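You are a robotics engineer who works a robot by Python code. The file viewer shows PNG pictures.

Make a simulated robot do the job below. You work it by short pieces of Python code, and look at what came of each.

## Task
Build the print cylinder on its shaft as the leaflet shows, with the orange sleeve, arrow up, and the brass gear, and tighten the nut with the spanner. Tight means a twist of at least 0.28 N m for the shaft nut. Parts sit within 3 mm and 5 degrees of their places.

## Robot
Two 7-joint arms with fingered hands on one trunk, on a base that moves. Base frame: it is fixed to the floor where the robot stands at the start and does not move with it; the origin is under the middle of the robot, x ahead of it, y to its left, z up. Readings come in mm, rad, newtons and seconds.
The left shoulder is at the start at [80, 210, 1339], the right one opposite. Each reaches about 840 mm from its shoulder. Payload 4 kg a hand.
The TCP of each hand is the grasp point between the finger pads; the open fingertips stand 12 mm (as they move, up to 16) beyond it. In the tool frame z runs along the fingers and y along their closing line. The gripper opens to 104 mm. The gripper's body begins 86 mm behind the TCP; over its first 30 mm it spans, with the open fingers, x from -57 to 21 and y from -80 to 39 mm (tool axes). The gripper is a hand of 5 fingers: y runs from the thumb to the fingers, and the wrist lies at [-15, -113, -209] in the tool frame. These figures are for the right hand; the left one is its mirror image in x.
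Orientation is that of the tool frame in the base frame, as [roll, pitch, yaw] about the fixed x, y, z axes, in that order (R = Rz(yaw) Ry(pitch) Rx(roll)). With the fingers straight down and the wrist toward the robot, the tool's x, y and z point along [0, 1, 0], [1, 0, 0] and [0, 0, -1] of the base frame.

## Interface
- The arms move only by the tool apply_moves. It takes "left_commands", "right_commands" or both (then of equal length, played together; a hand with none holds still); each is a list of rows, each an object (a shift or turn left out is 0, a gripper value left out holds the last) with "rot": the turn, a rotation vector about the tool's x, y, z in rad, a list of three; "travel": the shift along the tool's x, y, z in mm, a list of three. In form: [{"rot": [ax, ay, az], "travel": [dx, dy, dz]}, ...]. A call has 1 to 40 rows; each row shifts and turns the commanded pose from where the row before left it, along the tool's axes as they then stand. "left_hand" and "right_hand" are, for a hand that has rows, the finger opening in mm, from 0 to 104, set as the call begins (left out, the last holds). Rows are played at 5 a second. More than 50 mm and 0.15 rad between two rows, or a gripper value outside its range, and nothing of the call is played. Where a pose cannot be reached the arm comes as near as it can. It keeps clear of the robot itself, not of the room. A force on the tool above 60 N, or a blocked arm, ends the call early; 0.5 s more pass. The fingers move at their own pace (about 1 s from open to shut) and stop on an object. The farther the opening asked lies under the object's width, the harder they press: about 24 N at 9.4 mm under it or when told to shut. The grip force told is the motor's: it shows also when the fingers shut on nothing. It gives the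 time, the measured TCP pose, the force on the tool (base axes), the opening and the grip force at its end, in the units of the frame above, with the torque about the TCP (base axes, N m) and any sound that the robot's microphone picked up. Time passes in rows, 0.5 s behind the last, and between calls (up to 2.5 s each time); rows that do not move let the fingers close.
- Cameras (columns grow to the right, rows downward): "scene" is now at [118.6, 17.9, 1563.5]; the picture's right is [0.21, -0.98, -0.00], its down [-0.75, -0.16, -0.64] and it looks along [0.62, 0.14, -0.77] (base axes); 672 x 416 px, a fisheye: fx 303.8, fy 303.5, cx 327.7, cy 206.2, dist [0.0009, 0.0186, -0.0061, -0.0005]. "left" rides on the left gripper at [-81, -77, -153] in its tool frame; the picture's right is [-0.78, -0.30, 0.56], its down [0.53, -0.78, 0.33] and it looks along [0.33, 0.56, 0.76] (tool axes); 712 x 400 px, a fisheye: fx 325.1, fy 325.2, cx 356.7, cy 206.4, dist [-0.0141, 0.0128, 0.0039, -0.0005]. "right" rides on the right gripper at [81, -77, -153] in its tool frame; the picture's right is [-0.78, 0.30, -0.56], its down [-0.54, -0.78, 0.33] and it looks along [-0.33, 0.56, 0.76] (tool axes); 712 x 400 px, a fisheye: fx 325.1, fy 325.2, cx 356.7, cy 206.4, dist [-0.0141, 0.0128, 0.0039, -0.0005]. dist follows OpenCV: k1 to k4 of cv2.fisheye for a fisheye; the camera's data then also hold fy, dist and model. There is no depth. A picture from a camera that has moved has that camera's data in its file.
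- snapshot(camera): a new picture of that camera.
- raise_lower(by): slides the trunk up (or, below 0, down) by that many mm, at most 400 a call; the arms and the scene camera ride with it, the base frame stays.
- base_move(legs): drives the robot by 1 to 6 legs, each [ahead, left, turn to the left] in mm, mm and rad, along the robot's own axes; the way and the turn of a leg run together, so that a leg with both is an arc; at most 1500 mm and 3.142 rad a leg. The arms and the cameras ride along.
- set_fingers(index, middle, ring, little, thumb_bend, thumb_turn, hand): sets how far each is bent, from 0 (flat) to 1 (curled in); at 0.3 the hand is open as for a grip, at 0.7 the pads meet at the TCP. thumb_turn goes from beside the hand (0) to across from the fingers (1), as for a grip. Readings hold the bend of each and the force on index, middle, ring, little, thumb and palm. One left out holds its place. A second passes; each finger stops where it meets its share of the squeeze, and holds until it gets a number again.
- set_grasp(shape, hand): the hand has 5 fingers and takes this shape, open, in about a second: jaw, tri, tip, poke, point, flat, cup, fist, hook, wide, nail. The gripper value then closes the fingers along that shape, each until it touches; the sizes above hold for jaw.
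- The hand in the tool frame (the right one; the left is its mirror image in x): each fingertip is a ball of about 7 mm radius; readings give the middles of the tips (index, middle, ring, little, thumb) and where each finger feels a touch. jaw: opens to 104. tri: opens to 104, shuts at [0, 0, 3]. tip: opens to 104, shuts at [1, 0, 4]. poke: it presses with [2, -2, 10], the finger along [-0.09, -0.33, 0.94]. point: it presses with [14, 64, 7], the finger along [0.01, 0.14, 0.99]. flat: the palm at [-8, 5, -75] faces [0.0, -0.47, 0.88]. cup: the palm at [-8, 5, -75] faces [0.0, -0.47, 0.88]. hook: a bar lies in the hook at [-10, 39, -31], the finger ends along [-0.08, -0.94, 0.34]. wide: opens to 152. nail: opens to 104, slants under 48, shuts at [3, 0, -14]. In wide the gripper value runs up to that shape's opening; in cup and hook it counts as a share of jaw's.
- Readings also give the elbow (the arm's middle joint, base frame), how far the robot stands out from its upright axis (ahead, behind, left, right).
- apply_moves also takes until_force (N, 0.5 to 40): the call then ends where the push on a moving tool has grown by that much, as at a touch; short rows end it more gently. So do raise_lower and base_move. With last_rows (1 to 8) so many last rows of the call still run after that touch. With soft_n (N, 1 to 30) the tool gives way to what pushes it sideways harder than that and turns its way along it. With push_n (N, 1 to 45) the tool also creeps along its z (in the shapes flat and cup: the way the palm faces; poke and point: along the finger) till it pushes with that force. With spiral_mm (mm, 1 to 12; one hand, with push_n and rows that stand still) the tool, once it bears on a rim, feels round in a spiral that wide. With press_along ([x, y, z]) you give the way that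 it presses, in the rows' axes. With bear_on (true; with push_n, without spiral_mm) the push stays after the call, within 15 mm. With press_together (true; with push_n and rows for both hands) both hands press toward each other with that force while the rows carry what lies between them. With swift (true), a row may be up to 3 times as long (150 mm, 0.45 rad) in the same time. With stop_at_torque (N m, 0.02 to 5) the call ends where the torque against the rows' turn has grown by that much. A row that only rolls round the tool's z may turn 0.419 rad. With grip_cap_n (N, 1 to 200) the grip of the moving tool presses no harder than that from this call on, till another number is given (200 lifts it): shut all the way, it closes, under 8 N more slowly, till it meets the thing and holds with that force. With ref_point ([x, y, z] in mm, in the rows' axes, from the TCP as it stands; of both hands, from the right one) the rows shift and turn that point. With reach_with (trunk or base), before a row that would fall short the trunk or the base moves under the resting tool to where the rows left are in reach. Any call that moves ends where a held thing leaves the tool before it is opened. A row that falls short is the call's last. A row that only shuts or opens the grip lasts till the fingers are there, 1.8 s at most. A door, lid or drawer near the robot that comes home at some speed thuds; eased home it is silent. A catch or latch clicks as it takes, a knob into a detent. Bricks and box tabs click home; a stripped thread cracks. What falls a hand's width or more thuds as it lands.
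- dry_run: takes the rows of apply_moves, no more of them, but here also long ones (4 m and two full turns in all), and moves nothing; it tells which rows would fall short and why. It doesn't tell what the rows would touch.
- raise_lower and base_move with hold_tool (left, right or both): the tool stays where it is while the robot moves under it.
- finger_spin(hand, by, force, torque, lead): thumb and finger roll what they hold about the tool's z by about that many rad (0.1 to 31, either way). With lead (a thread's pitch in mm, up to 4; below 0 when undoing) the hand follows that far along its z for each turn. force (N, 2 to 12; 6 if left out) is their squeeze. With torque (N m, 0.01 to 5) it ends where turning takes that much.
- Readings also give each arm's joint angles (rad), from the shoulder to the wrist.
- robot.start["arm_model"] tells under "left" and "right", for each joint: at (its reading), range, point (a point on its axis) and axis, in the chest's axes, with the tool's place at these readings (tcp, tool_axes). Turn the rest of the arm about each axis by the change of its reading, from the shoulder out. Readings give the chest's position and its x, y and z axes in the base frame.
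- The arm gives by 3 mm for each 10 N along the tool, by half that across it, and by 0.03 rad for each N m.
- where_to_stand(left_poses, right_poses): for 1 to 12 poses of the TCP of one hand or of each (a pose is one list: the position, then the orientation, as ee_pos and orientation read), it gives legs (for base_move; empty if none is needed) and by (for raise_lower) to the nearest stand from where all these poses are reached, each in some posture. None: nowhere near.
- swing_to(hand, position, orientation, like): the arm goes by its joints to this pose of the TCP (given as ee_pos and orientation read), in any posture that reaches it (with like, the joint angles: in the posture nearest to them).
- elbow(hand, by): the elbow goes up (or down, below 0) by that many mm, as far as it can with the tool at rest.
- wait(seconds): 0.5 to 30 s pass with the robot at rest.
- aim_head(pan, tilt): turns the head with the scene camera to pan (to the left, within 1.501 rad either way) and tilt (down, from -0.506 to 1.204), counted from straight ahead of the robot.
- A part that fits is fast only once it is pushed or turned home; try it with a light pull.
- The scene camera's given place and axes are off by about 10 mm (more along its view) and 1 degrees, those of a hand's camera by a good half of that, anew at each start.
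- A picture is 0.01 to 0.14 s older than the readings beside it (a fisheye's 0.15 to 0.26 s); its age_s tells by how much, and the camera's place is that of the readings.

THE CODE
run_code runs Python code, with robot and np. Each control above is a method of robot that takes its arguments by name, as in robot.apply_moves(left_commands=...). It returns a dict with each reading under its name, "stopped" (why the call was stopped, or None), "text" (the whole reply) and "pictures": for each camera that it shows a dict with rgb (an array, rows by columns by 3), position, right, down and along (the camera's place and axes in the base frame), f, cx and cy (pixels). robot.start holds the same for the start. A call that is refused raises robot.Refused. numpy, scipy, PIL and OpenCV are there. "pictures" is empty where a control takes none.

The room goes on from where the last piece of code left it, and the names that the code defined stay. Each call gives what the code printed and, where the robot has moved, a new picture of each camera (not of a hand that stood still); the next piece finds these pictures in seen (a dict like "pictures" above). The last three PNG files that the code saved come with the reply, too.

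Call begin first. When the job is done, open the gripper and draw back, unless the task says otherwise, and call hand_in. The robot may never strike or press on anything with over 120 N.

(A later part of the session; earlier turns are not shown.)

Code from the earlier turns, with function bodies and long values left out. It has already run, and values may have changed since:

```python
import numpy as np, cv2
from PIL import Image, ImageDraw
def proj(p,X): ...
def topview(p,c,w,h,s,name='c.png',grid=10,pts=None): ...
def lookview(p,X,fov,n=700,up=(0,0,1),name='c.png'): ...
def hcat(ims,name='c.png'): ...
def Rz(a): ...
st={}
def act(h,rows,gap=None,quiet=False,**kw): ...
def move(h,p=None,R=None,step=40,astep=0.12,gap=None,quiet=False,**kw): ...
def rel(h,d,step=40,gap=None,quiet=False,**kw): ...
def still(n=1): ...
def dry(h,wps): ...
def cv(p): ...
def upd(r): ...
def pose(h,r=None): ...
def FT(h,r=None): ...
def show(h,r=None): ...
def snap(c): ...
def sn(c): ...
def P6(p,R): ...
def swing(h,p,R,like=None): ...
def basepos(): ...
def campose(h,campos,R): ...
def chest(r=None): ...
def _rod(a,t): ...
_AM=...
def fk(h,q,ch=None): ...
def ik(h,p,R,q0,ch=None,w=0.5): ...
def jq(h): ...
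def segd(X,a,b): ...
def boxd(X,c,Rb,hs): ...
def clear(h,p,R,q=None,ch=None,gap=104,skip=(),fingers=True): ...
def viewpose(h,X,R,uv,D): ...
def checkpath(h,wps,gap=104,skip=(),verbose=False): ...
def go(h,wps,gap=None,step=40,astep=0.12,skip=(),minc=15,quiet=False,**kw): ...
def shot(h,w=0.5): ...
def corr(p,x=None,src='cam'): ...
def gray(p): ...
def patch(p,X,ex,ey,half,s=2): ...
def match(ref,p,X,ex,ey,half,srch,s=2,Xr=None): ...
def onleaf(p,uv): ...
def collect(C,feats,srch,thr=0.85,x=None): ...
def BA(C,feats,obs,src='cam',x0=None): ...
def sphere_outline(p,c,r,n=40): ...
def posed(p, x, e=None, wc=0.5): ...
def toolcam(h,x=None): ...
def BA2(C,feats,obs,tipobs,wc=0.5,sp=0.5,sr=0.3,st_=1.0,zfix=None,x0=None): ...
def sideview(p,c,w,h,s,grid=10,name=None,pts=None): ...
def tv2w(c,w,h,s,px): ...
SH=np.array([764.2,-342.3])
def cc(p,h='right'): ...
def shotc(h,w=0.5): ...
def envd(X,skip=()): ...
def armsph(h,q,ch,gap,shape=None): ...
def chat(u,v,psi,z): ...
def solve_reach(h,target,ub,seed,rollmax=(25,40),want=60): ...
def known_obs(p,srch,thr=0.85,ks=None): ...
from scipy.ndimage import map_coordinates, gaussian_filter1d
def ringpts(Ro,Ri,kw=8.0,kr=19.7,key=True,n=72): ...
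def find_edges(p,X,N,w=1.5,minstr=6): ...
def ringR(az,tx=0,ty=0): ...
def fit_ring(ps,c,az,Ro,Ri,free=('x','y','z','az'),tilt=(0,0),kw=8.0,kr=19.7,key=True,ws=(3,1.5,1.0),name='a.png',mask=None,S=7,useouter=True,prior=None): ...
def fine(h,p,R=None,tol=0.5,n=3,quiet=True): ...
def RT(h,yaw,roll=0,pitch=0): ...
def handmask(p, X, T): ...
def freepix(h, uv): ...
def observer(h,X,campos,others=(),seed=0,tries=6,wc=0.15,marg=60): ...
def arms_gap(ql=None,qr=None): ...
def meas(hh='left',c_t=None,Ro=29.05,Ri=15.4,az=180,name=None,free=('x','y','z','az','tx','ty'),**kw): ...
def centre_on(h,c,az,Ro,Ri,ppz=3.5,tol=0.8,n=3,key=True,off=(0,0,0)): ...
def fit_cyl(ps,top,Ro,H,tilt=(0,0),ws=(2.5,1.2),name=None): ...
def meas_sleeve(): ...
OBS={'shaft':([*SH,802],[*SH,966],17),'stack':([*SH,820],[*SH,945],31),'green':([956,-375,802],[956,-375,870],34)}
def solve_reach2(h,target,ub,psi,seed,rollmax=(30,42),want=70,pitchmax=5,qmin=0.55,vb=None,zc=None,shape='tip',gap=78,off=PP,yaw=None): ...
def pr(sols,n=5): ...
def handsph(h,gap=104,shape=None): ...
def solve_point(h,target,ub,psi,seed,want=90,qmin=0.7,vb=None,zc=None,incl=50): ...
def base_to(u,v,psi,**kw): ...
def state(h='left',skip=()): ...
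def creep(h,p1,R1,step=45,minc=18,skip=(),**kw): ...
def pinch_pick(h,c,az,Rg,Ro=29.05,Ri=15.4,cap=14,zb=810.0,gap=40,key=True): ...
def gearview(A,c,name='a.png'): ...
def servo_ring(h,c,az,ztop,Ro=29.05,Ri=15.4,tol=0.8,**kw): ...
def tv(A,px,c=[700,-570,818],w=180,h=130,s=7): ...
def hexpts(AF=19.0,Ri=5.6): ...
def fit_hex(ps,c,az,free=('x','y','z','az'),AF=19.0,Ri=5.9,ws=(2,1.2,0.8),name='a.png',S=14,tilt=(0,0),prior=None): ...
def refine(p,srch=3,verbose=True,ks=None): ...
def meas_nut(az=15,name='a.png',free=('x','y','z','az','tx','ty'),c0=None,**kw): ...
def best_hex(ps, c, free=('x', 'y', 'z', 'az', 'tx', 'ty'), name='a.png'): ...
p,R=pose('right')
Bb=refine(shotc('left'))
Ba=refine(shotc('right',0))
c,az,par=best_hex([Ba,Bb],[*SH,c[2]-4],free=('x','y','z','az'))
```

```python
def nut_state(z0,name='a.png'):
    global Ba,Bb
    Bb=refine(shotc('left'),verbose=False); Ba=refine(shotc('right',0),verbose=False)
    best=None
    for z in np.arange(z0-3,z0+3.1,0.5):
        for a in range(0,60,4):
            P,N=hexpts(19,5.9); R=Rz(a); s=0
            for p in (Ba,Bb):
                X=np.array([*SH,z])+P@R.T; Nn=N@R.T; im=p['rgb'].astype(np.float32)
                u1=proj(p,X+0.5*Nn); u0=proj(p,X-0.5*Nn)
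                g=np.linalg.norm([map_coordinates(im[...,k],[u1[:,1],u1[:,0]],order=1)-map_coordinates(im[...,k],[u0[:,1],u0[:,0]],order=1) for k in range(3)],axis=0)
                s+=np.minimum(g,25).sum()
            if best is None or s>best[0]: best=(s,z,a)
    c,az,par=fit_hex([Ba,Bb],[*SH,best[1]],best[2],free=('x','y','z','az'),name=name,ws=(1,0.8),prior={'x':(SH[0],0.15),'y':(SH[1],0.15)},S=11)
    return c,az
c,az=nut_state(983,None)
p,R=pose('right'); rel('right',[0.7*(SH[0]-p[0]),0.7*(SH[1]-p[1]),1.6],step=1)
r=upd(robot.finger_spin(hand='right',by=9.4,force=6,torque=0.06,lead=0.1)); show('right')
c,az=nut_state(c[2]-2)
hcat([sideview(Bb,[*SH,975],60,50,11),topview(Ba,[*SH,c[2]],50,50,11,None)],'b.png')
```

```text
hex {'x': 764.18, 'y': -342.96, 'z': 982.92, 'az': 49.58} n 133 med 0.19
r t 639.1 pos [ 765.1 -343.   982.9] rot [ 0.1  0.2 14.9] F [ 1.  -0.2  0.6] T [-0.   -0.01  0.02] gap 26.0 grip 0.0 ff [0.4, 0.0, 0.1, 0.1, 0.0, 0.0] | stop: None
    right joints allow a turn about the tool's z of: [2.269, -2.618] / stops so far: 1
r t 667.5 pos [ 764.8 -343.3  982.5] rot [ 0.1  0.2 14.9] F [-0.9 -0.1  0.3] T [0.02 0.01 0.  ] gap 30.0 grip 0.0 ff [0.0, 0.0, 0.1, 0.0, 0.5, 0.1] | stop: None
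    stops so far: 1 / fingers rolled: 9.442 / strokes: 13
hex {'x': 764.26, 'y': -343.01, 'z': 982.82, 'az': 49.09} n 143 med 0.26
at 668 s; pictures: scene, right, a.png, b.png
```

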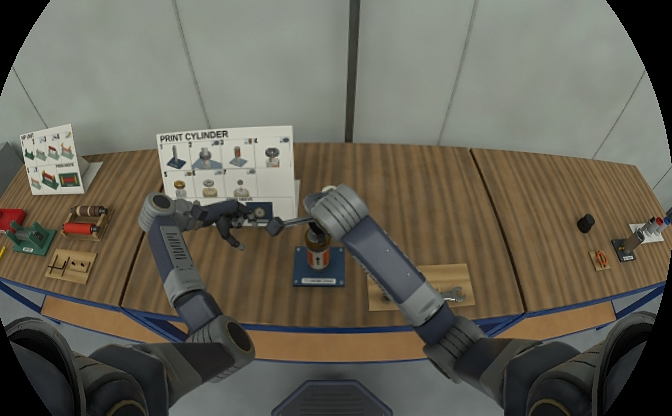

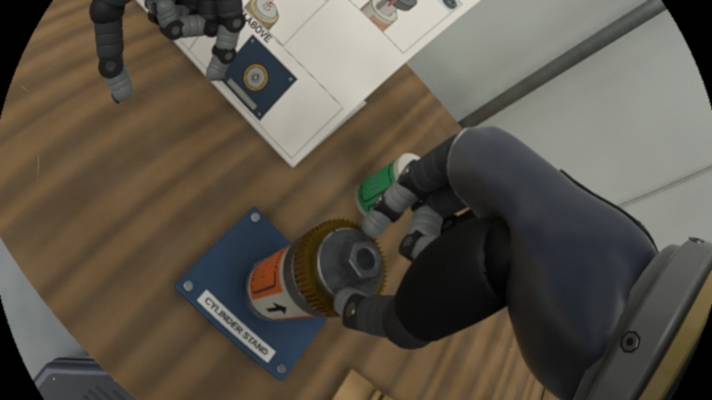

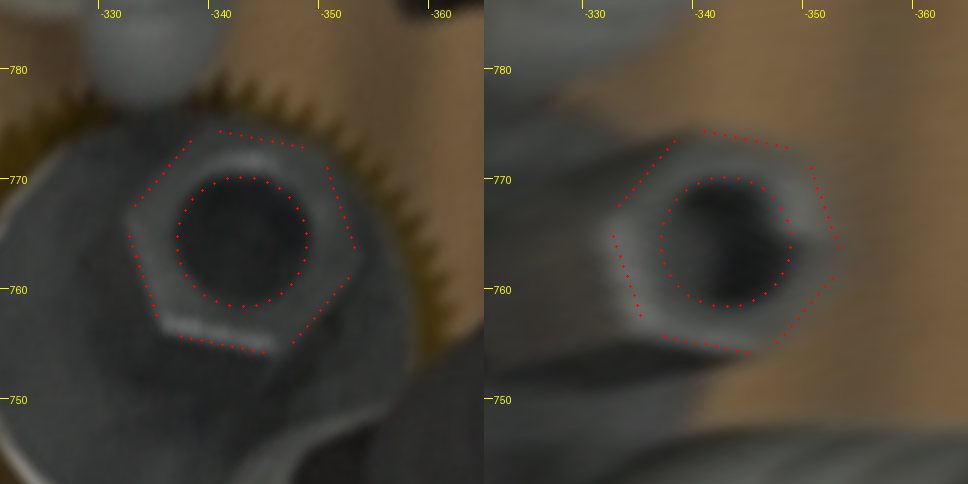

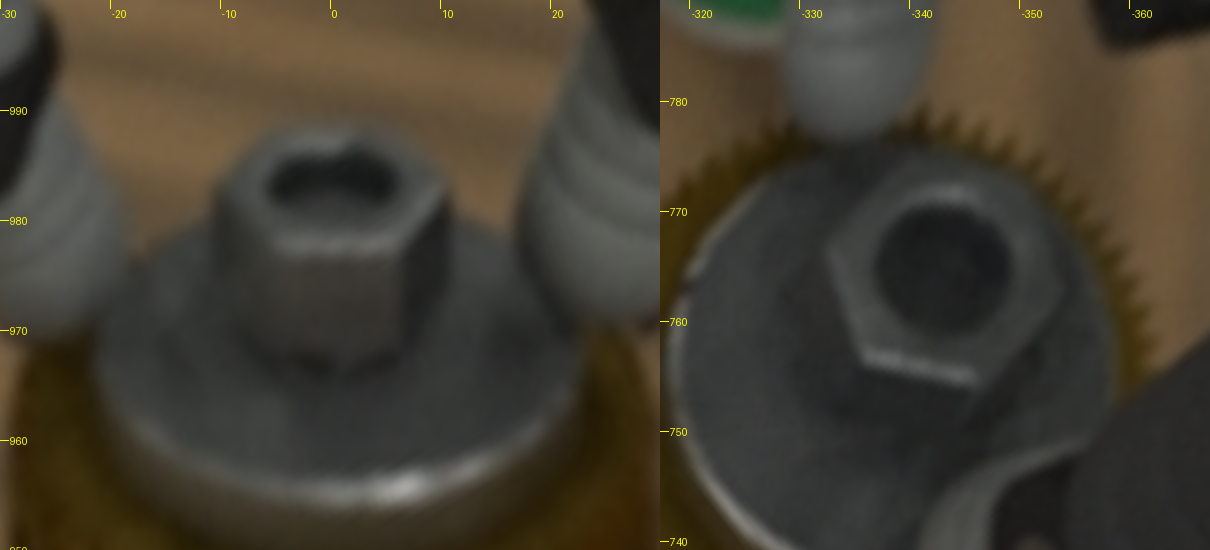

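```python
p,R=pose('right'); rel('right',[0.7*(SH[0]-p[0]),0.7*(SH[1]-p[1]),2.0],step=1)
print(st['right_fingertips'])
r=act('right',still(3),gap=5,grip_cap_n=6); print(st['right_fingertips']); print(r['text'])
Bb=refine(shotc('left')); Ba=refine(shotc('right',0))
hcat([sideview(Bb,[*SH,980],70,60,10),topview(Ba,[*SH,c[2]],60,60,10,None)],'b.png')
```

```text
r t 668.9 pos [ 764.7 -342.4  985.2] rot [ 0.1  0.2 14.9] F [-0.3 -0.3  0. ] T [-0.04 -0.01 -0.02] gap 33.3 grip 0.0 ff [0.0, 0.0, 0.0, 0.0, 0.0, 0.0] | stop: None
    right joints allow a turn about the tool's z of: [2.269, -2.618] / stops so far: 1
[[0.0, 24.3, 3.4], [-7.5, -4.3, -46.6], [-24.9, -6.8, -55.6], [-35.6, -7.9, -61.9], [0.1, -25.0, 2.9]]
r t 670.4 pos [ 764.7 -342.6  985.1] rot [ 0.1  0.1 14.9] F [-0.6 -0.7 -0.5] T [-0.02 -0.03 -0.01] gap 15.0 grip 6.1 ff [5.6, 0.1, 0.0, 0.0, 6.3, 0.0] | stop: None
    right joints allow a turn about the tool's z of: [2.269, -2.618] / stops so far: 1
[[0.2, 14.9, 3.7], [-8.6, -2.5, -54.7], [-23.7, -6.7, -63.1], [-36.0, -7.9, -69.0], [-0.6, -17.6, 3.0]]
time_s: 670.4
left_ee_pos: [795.6, 50.2, 942.1]
left_orientation: [-3.139, 0.527, 1.499]
left_ft_force: [0.4, -0.8, 0.0]
left_mean force: [-0.17, 0.16, 0.06]
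left_wrist_torque: [0.01, -0.02, -0.02]
left_finger_gap: 54.6
left_finger_force: 0.1
left_shape: tip
left_bend: [0.48, 0.93, 0.95, 0.96, 0.49, 1.0]
left_finger forces: [0.0, 0.1, 0.1, 0.0, 0.1, 0.1]
left_fingertips: [[-0.5, 35.3, 3.9], [8.9, -3.1, -47.4], [24.9, -7.0, -55.3], [35.8, -8.1, -61.6], [0.1, -36.3, 3.5]]
left_joint angles: [-0.075, 0.496, 0.703, 1.281, 0.494, -1.613, -0.712]
left_elbow: [502.4, -57.8, 1068.3]
right_ee_pos: [829.2, -120.4, 985.1]
right_orientation: [-3.14, -0.002, 2.108]
right_ft_force: [-0.4, -0.8, -0.5]
right_mean force: [-0.44, -0.71, 0.04]
right_wrist_torque: [-0.01, -0.03, -0.01]
right_finger_gap: 15.0
right_finger_force: 6.1
right_shape: tip
right_bend: [0.63, 0.99, 1.0, 1.0, 0.63, 1.0]
right_finger forces: [5.6, 0.1, 0.0, 0.0, 6.3, 0.0]
right_fingertips: [[0.2, 14.9, 3.7], [-8.6, -2.5, -54.7], [-23.7, -6.7, -63.1], [-36.0, -7.9, -69.0], [-0.6, -17.6, 3.0]]
right_touch: [[1.2, 9.9, 4.5], -, -, -, [0.8, -12.1, 3.6]]
right_joint angles: [-0.143, 0.483, -0.588, 1.55, -0.031, -1.377, 0.497]
right_elbow: [610.5, -429.9, 1068.6]
right joints allow a turn about the tool's z of: [2.269, -2.618]
trunk travel left (down, up): [-716.0, 124.0]
robot x, y, heading: [358.9, -297.2, 0.279]
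stands out: [579.0, 270.0, 421.0, 282.0]
chest position: [360.9, -293.9, 1340.6]
chest axes: [[0.9608, 0.2774, -0.0025], [-0.2774, 0.9608, -0.0005], [0.0023, 0.0011, 1.0]]
head pan, tilt: [0.0, 0.899]
stops so far: 1
refine n 6 e [ 0.38 -0.09  0.07  0.03 -0.22 -0.15] px 0.15
refine n 9 e [ 0.54  0.12 -0.48  0.01 -0.06 -0.22] px 0.19
at 671 s; pictures: scene, right, b.png
```

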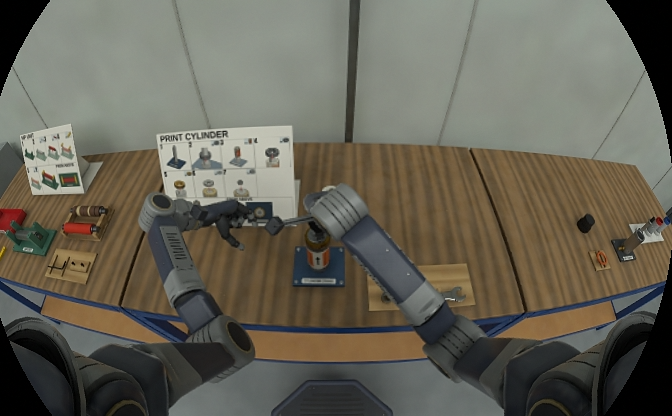

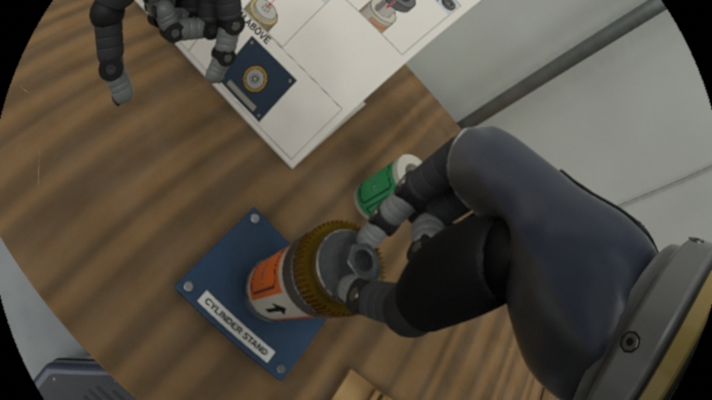

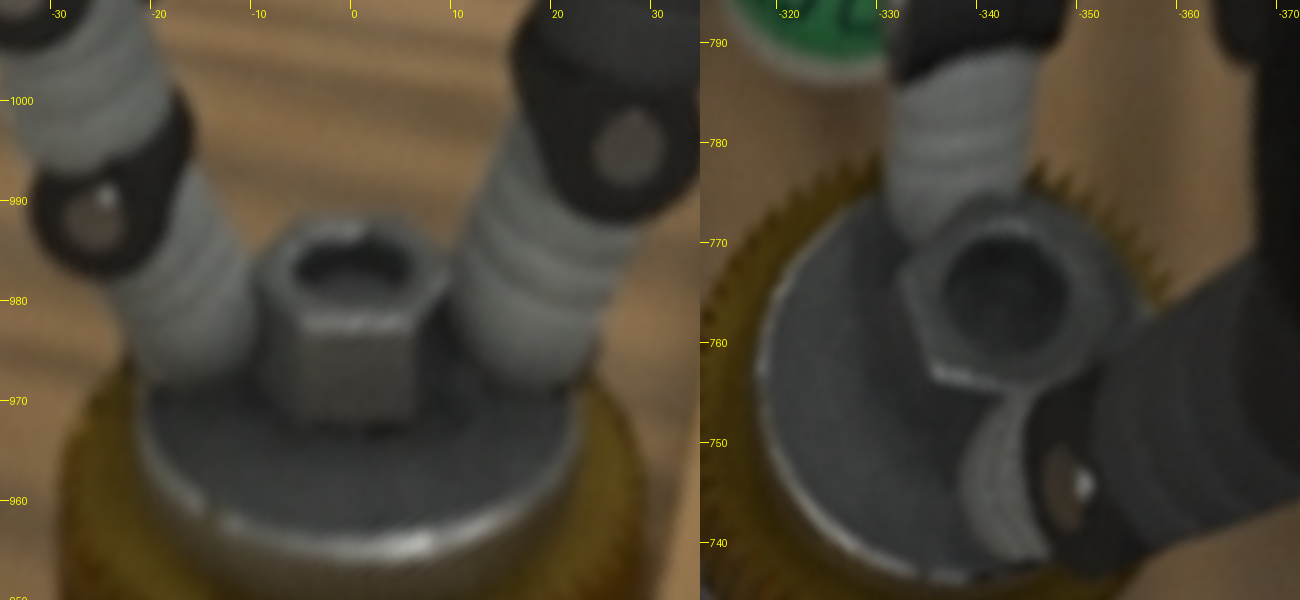

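```python
r=upd(robot.finger_spin(hand='right',by=6.3,force=6,torque=0.06,lead=0.8)); show('right'); print(st['right_fingertips'])
c,az=nut_state(c[2]-1.5)
hcat([sideview(Bb,[*SH,975],60,50,11),topview(Ba,[*SH,c[2]],50,50,11,None)],'b.png')
```

```text
r t 691.4 pos [ 765.6 -341.9  984.1] rot [ 0.1  0.1 14.9] F [-0.6  0.5  0.3] T [ 0.05 -0.02  0.02] gap 24.6 grip 0.1 ff [0.0, 0.0, 0.0, 0.1, 0.1, 0.0] | stop: None
    stops so far: 1 / fingers rolled: 6.301 / strokes: 10
[[5.7, 17.4, 3.6], [-8.3, -3.3, -51.0], [-25.2, -6.0, -58.2], [-36.0, -6.8, -64.5], [-5.7, -19.6, 2.7]]
hex {'x': 764.15, 'y': -342.74, 'z': 980.69, 'az': 48.86} n 135 med 0.27
at 692 s; pictures: scene, right, a.png, b.png
```

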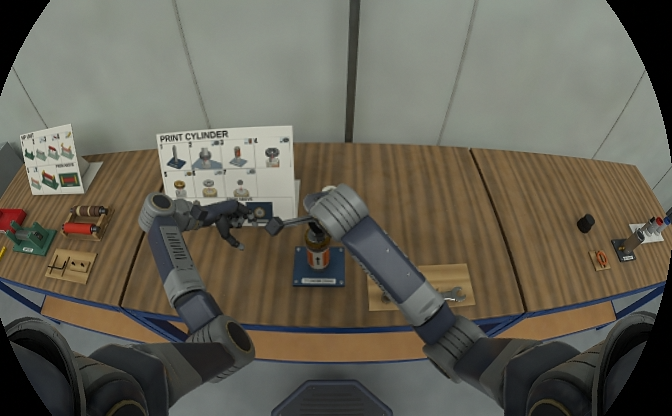

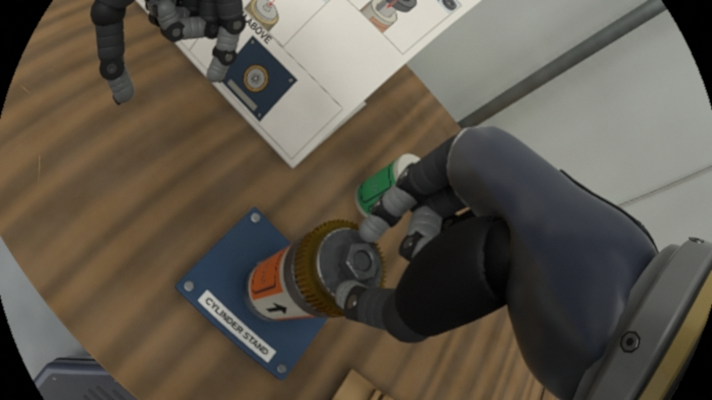

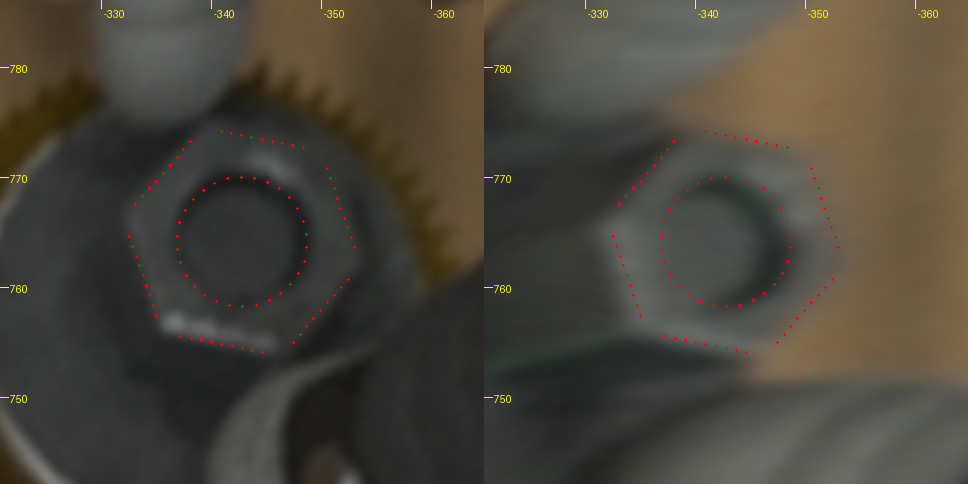

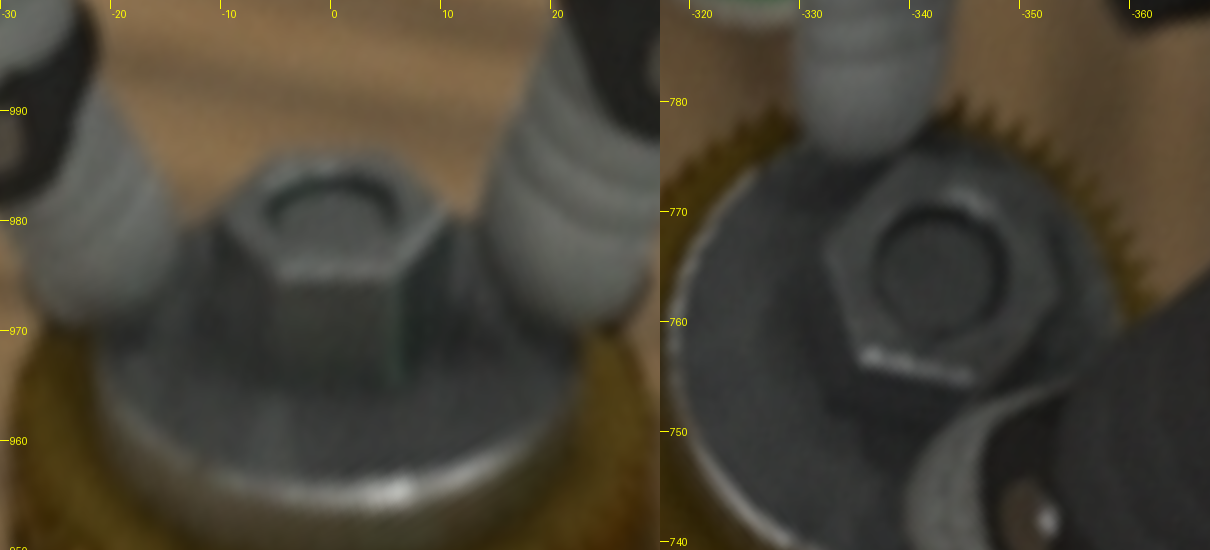

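```python
import inspect
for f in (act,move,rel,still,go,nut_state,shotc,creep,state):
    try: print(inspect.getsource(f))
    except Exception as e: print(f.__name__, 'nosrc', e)
show('right'); show('left')
```

```text
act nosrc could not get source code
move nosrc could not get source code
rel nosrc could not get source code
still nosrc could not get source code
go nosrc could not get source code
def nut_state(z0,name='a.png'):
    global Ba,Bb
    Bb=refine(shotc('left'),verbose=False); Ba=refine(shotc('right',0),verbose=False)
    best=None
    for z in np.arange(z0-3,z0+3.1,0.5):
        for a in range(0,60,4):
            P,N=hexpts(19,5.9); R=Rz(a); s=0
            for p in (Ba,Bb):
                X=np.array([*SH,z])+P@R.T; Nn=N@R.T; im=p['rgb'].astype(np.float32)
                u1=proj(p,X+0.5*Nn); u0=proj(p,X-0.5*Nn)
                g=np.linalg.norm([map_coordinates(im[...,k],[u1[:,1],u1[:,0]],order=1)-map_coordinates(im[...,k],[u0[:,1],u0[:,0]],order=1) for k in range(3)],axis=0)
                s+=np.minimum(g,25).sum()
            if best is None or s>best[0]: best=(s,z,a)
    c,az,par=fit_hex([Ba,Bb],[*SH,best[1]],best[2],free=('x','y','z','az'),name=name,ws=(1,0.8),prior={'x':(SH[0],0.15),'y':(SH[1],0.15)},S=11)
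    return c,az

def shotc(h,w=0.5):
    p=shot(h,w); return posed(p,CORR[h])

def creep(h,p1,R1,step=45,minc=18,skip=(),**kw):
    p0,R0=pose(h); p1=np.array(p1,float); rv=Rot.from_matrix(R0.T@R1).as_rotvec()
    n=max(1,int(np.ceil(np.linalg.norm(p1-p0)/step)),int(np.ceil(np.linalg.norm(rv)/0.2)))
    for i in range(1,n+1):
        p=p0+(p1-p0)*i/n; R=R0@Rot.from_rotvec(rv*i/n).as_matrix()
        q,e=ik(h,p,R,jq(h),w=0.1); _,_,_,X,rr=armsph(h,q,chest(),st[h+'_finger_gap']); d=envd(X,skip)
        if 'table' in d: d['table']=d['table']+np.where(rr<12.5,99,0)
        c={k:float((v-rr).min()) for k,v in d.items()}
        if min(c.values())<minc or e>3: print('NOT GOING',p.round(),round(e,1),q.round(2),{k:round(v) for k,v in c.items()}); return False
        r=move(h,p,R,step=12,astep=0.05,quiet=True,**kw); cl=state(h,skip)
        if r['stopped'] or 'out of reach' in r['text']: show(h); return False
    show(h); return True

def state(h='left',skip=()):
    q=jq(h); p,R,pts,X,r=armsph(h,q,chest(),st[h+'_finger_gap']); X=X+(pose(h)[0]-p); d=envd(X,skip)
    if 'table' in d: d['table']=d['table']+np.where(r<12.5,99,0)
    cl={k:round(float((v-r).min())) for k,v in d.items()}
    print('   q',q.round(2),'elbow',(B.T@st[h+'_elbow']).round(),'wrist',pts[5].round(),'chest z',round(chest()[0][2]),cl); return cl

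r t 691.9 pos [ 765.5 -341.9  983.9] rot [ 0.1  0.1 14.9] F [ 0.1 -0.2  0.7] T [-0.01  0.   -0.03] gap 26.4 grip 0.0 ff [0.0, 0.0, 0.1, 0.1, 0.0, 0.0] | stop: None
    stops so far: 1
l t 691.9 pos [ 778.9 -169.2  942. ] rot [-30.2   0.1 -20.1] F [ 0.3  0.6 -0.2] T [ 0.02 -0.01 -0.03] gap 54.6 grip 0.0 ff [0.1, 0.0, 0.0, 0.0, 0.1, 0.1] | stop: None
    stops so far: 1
at 692 s; pictures: none, as the robot has not moved
```

```python
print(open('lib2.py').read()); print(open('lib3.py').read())
c,az=nut_state(980.5); print(c,az)
Image.fromarray(Ba['rgb']).save('b.png'); Image.fromarray(Bb['rgb']).save('c.png')
```

```text
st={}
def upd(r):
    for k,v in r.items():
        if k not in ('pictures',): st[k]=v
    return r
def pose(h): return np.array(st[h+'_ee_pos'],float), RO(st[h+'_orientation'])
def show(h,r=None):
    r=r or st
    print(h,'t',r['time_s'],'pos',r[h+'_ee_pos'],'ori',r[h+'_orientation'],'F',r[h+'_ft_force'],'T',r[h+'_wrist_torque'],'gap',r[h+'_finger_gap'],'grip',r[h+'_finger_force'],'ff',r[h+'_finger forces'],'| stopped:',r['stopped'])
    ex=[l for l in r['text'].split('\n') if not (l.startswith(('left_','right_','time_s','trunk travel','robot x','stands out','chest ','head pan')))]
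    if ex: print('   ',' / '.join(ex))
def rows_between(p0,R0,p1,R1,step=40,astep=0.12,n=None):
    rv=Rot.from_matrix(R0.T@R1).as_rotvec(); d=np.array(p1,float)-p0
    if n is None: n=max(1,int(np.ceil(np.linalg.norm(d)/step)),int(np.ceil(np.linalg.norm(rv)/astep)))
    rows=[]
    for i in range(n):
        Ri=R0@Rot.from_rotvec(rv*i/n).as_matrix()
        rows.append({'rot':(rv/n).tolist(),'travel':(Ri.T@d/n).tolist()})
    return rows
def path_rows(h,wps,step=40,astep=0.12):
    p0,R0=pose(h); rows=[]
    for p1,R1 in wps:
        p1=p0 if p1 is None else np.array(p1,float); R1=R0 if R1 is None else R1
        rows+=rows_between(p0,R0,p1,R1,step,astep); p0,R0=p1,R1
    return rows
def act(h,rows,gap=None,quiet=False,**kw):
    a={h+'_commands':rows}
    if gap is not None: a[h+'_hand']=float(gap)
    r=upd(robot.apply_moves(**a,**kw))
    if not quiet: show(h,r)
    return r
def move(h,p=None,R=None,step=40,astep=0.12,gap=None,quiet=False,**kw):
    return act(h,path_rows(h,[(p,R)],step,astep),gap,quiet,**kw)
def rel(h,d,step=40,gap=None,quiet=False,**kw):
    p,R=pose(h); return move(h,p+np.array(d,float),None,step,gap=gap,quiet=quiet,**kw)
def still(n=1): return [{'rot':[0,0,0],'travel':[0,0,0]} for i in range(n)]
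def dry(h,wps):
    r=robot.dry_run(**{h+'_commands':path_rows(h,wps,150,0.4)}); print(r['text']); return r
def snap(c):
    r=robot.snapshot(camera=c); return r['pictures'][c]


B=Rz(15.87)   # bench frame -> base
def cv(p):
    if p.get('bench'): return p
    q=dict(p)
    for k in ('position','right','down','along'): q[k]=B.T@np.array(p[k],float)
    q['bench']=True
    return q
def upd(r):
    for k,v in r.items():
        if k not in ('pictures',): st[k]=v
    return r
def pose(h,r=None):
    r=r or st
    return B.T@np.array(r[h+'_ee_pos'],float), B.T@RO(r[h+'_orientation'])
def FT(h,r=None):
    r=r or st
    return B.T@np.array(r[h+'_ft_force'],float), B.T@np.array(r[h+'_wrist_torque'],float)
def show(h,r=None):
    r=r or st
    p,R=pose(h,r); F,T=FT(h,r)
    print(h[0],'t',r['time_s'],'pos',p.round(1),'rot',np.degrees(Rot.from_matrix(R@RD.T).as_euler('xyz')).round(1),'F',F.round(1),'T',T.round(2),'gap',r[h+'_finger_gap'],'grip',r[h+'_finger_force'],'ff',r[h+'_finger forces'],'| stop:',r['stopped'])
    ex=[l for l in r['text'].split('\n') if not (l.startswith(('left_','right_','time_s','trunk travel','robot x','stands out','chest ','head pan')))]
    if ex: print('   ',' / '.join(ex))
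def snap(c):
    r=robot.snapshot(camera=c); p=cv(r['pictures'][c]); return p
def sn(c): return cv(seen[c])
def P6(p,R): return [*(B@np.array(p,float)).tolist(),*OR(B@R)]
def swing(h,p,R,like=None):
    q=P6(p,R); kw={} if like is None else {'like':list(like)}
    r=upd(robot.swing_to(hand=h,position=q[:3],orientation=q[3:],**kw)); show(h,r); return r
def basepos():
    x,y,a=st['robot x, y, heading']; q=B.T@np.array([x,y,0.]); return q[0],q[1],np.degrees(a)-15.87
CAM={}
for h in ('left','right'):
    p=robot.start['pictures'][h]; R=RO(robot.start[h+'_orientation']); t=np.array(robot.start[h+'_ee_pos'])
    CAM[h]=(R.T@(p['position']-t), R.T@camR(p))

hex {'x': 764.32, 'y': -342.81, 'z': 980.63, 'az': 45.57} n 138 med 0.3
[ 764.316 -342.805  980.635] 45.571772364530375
at 692 s; pictures: scene, a.png, b.png, c.png
```

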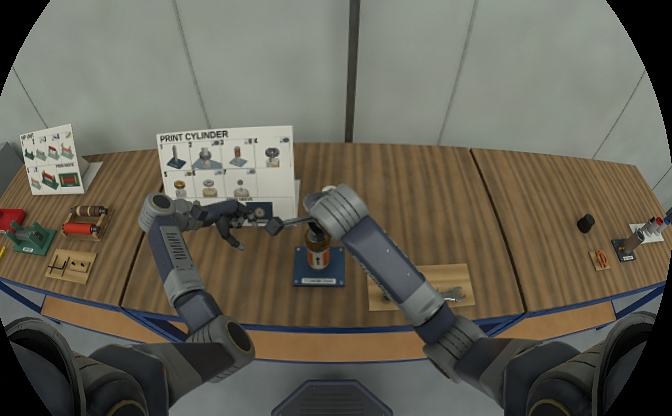

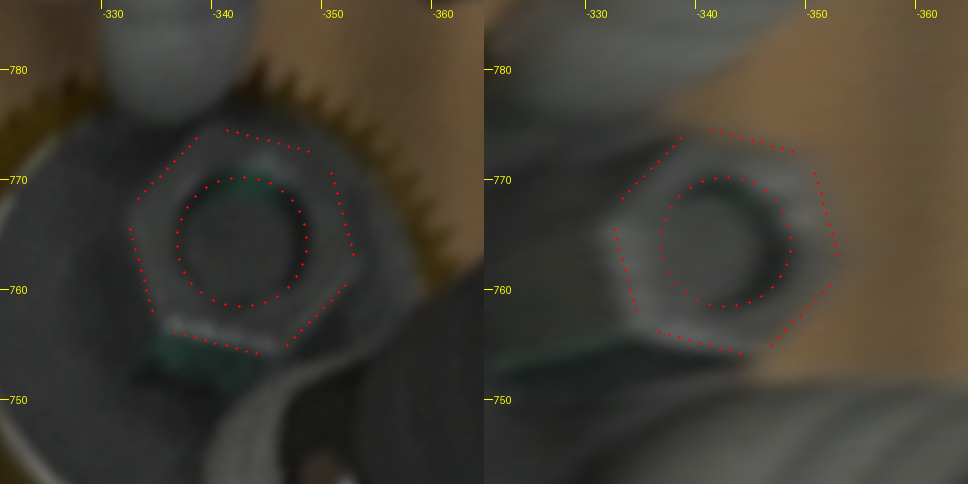

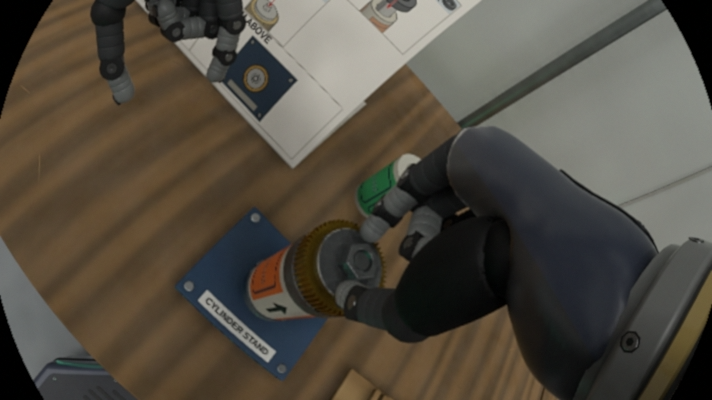

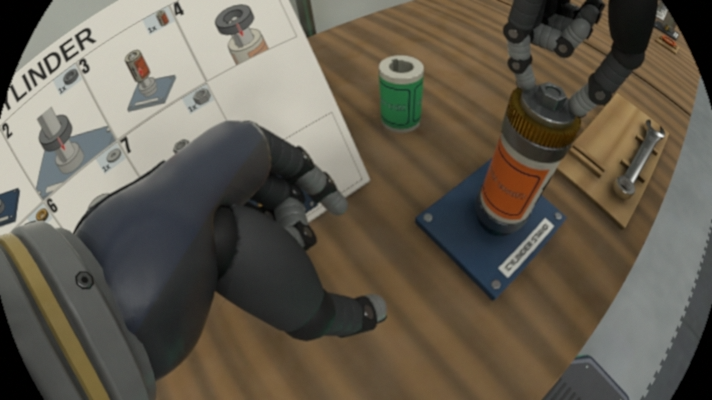

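```python
r=act('right',still(3),gap=5,grip_cap_n=6)
if st['right_finger_gap']<22:
    r=upd(robot.finger_spin(hand='right',by=4.0,force=6,torque=0.06,lead=0.1)); show('right',r)
c,az=nut_state(980); print(c,az)
```

```text
r t 693.7 pos [ 765.4 -341.9  984. ] rot [ 0.1  0.2 14.9] F [-0.1 -0.4  0.5] T [ 0.04 -0.01 -0.03] gap 19.4 grip 5.6 ff [4.3, 0.0, 0.0, 0.0, 5.6, 0.1] | stop: None
    right joints allow a turn about the tool's z of: [2.269, -2.618] / stops so far: 1
r t 708.4 pos [ 765.6 -341.9  984.1] rot [ 0.1  0.1 14.9] F [ 0.   0.8 -0.2] T [ 0.   -0.02  0.  ] gap 24.4 grip 0.1 ff [0.1, 0.1, 0.0, 0.1, 0.0, 0.1] | stop: None
    stops so far: 1 / fingers rolled: 4.067 / strokes: 7
hex {'x': 764.3, 'y': -342.91, 'z': 979.65, 'az': 35.57} n 130 med 0.24
[ 764.305 -342.908  979.648] 35.57466905402028
at 709 s; pictures: scene, a.png
```

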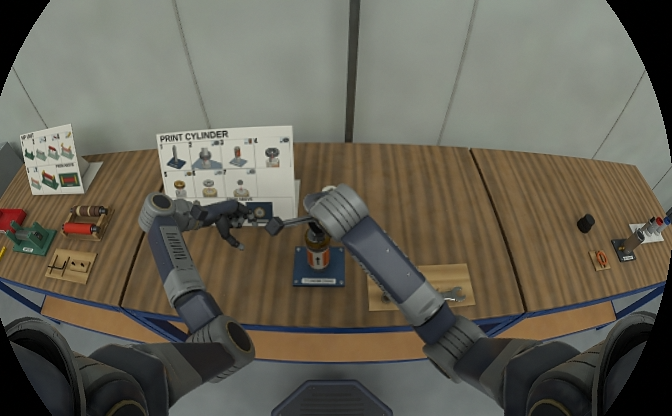

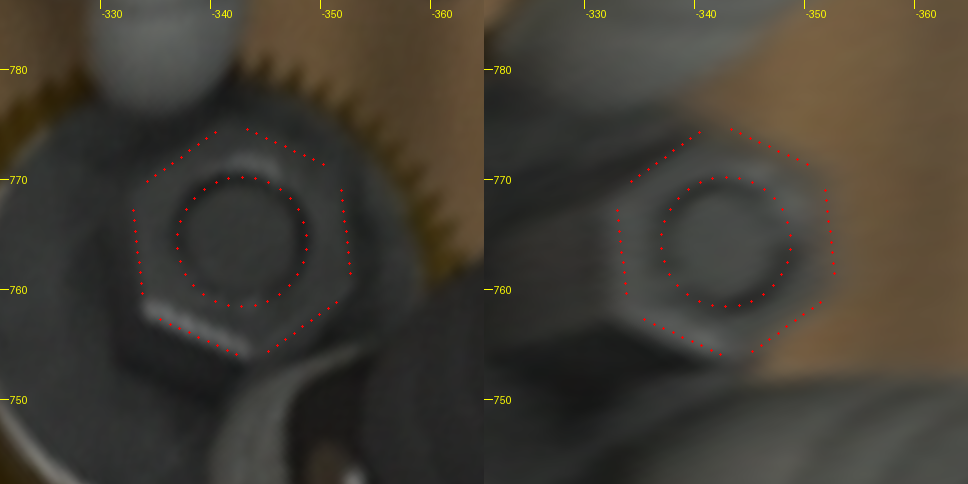

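```python
r=act('right',still(3),gap=5,grip_cap_n=6)
if st['right_finger_gap']<22:
    r=upd(robot.finger_spin(hand='right',by=4.0,force=6,torque=0.06,lead=0.1)); show('right',r)
c,az=nut_state(979); print(c,az)
```

```text
r t 710.4 pos [ 765.4 -341.7  983.8] rot [ 0.1  0.1 14.9] F [ 0.4 -0.6 -0.4] T [0.03 0.01 0.05] gap 17.6 grip 6.0 ff [6.7, 0.0, 0.1, 0.0, 6.2, 0.0] | stop: None
    right joints allow a turn about the tool's z of: [2.269, -2.618] / stops so far: 1
r t 721.2 pos [ 765.6 -341.8  984.1] rot [-0.   0.1 14.9] F [-0.5  0.9  0.2] T [-0.03  0.02  0.02] gap 24.5 grip 0.0 ff [0.2, 0.1, 0.0, 0.1, 0.0, 0.1] | stop: the twist at the wrist rose to the torque asked for
    stops so far: 1 / fingers rolled: 2.967 / strokes: 5 / stopped: the twist at the wrist rose to the torque asked for
hex {'x': 764.07, 'y': -342.27, 'z': 979.68, 'az': 7.18} n 132 med 0.21
[ 764.073 -342.266  979.68 ] 7.178837502907487
at 722 s; pictures: scene, a.png
```

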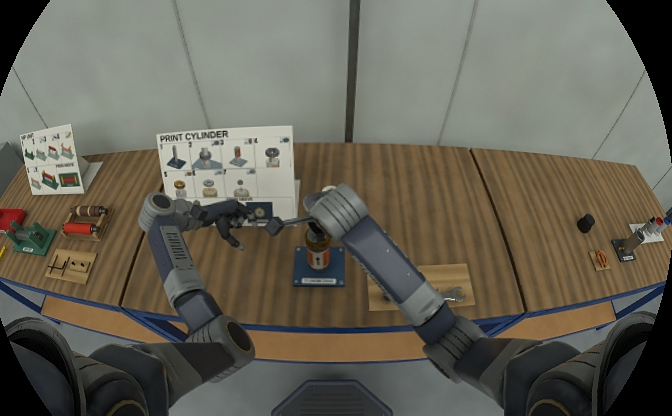

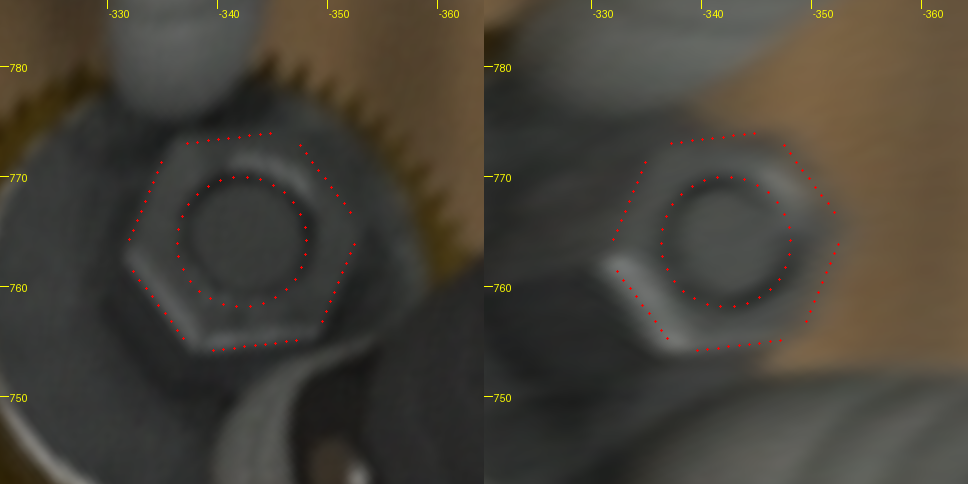

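```python
r=act('right',still(3),gap=5,grip_cap_n=6)
if st['right_finger_gap']<22:
    r=upd(robot.finger_spin(hand='right',by=2.5,force=6,torque=0.06,lead=0.1)); show('right',r)
c,az=nut_state(979); print(c,az)
hcat([lookview(Bb,[*SH,972],70,600,name=None),lookview(Ba,[*SH,972],70,600,name=None)],'b.png')
```

```text
r t 723.1 pos [ 765.3 -342.   983.8] rot [ 0.   0.1 14.9] F [-1.3  0.3  0.1] T [-0.   -0.01 -0.03] gap 18.9 grip 6.0 ff [4.1, 0.0, 0.0, 0.1, 5.0, 0.0] | stop: None
    right joints allow a turn about the tool's z of: [2.269, -2.618] / stops so far: 1
r t 744.1 pos [ 766.2 -341.6  983.3] rot [  0.3   0.5 -17.5] F [-0.1  0.7 -0.3] T [-0.01 -0.01 -0.03] gap 32.6 grip 0.0 ff [0.0, 0.0, 0.0, 0.0, 0.0, 0.1] | stop: the twist at the wrist rose to the torque asked for
    stops so far: 1 / fingers rolled: 1.518 / strokes: 4 / stopped: the twist at the wrist rose to the torque asked for
hex {'x': 764.05, 'y': -342.61, 'z': 979.71, 'az': 1.28} n 132 med 0.25
[ 764.047 -342.612  979.707] 1.284644850613839
at 745 s; pictures: scene, right, a.png, b.png
```

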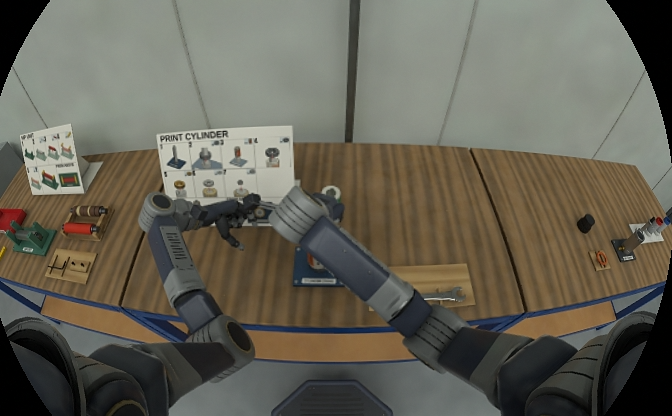

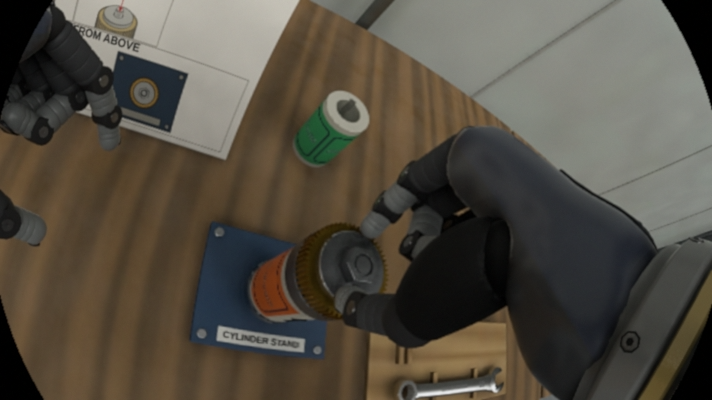

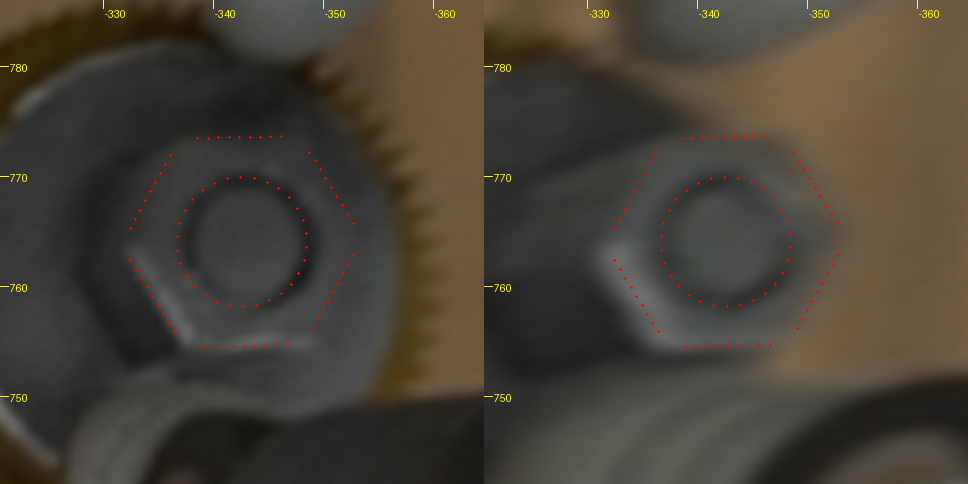

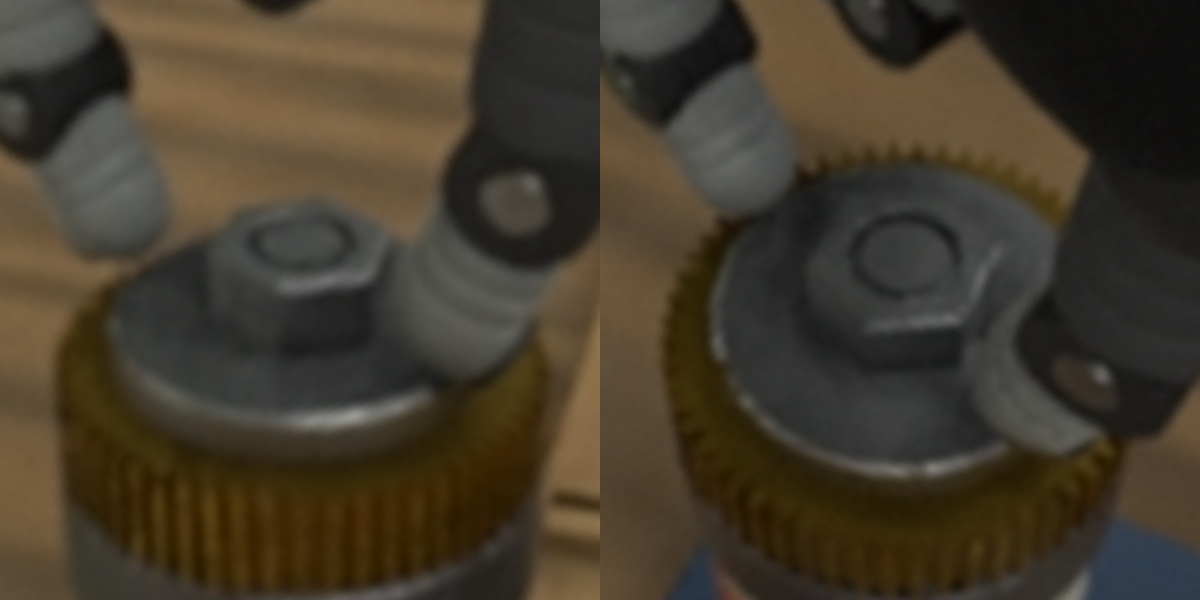

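```python
print(arms_gap())
r=rel('right',[0,0,45],step=12,gap=45)
print(arms_gap(), jq('right').round(2), basepos())
OBS['shaft']=([SH[0],SH[1],802],[SH[0],SH[1],966],17)
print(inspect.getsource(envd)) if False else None
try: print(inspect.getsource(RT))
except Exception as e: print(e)
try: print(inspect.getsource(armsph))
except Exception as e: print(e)
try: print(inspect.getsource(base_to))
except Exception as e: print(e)
print(_AM['right']['rng'])
print(checkpath('right',[([764,-447,1030],RT('right',0,0)),([662,-622,950],RT('right',0,0)),([662,-622,822],RT('right',0,0))],gap=50,skip=('table',),verbose=True))
```

```text
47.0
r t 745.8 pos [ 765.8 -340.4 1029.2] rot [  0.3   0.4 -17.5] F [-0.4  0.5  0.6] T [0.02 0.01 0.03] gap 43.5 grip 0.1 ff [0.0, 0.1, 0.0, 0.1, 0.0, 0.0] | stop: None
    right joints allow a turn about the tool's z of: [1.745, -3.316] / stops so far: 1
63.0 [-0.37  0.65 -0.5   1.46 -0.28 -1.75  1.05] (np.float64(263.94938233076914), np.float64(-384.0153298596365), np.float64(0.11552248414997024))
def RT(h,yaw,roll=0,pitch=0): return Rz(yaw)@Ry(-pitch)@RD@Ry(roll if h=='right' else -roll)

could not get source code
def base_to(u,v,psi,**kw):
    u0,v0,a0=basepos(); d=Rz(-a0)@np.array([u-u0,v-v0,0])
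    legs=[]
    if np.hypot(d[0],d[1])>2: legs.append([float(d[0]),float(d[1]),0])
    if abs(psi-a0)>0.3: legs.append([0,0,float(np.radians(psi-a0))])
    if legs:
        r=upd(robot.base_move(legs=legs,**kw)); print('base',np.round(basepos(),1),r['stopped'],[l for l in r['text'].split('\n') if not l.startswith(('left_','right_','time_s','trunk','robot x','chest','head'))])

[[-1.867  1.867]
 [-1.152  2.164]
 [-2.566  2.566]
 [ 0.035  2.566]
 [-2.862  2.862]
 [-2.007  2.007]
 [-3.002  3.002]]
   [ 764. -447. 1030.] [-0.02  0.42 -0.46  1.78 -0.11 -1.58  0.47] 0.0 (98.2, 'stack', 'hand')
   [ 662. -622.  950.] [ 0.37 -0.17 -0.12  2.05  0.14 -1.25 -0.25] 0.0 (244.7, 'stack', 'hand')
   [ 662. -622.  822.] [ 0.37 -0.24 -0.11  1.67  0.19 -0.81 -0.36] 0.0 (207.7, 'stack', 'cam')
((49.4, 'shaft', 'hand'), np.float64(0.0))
at 746 s; pictures: scene, right
```

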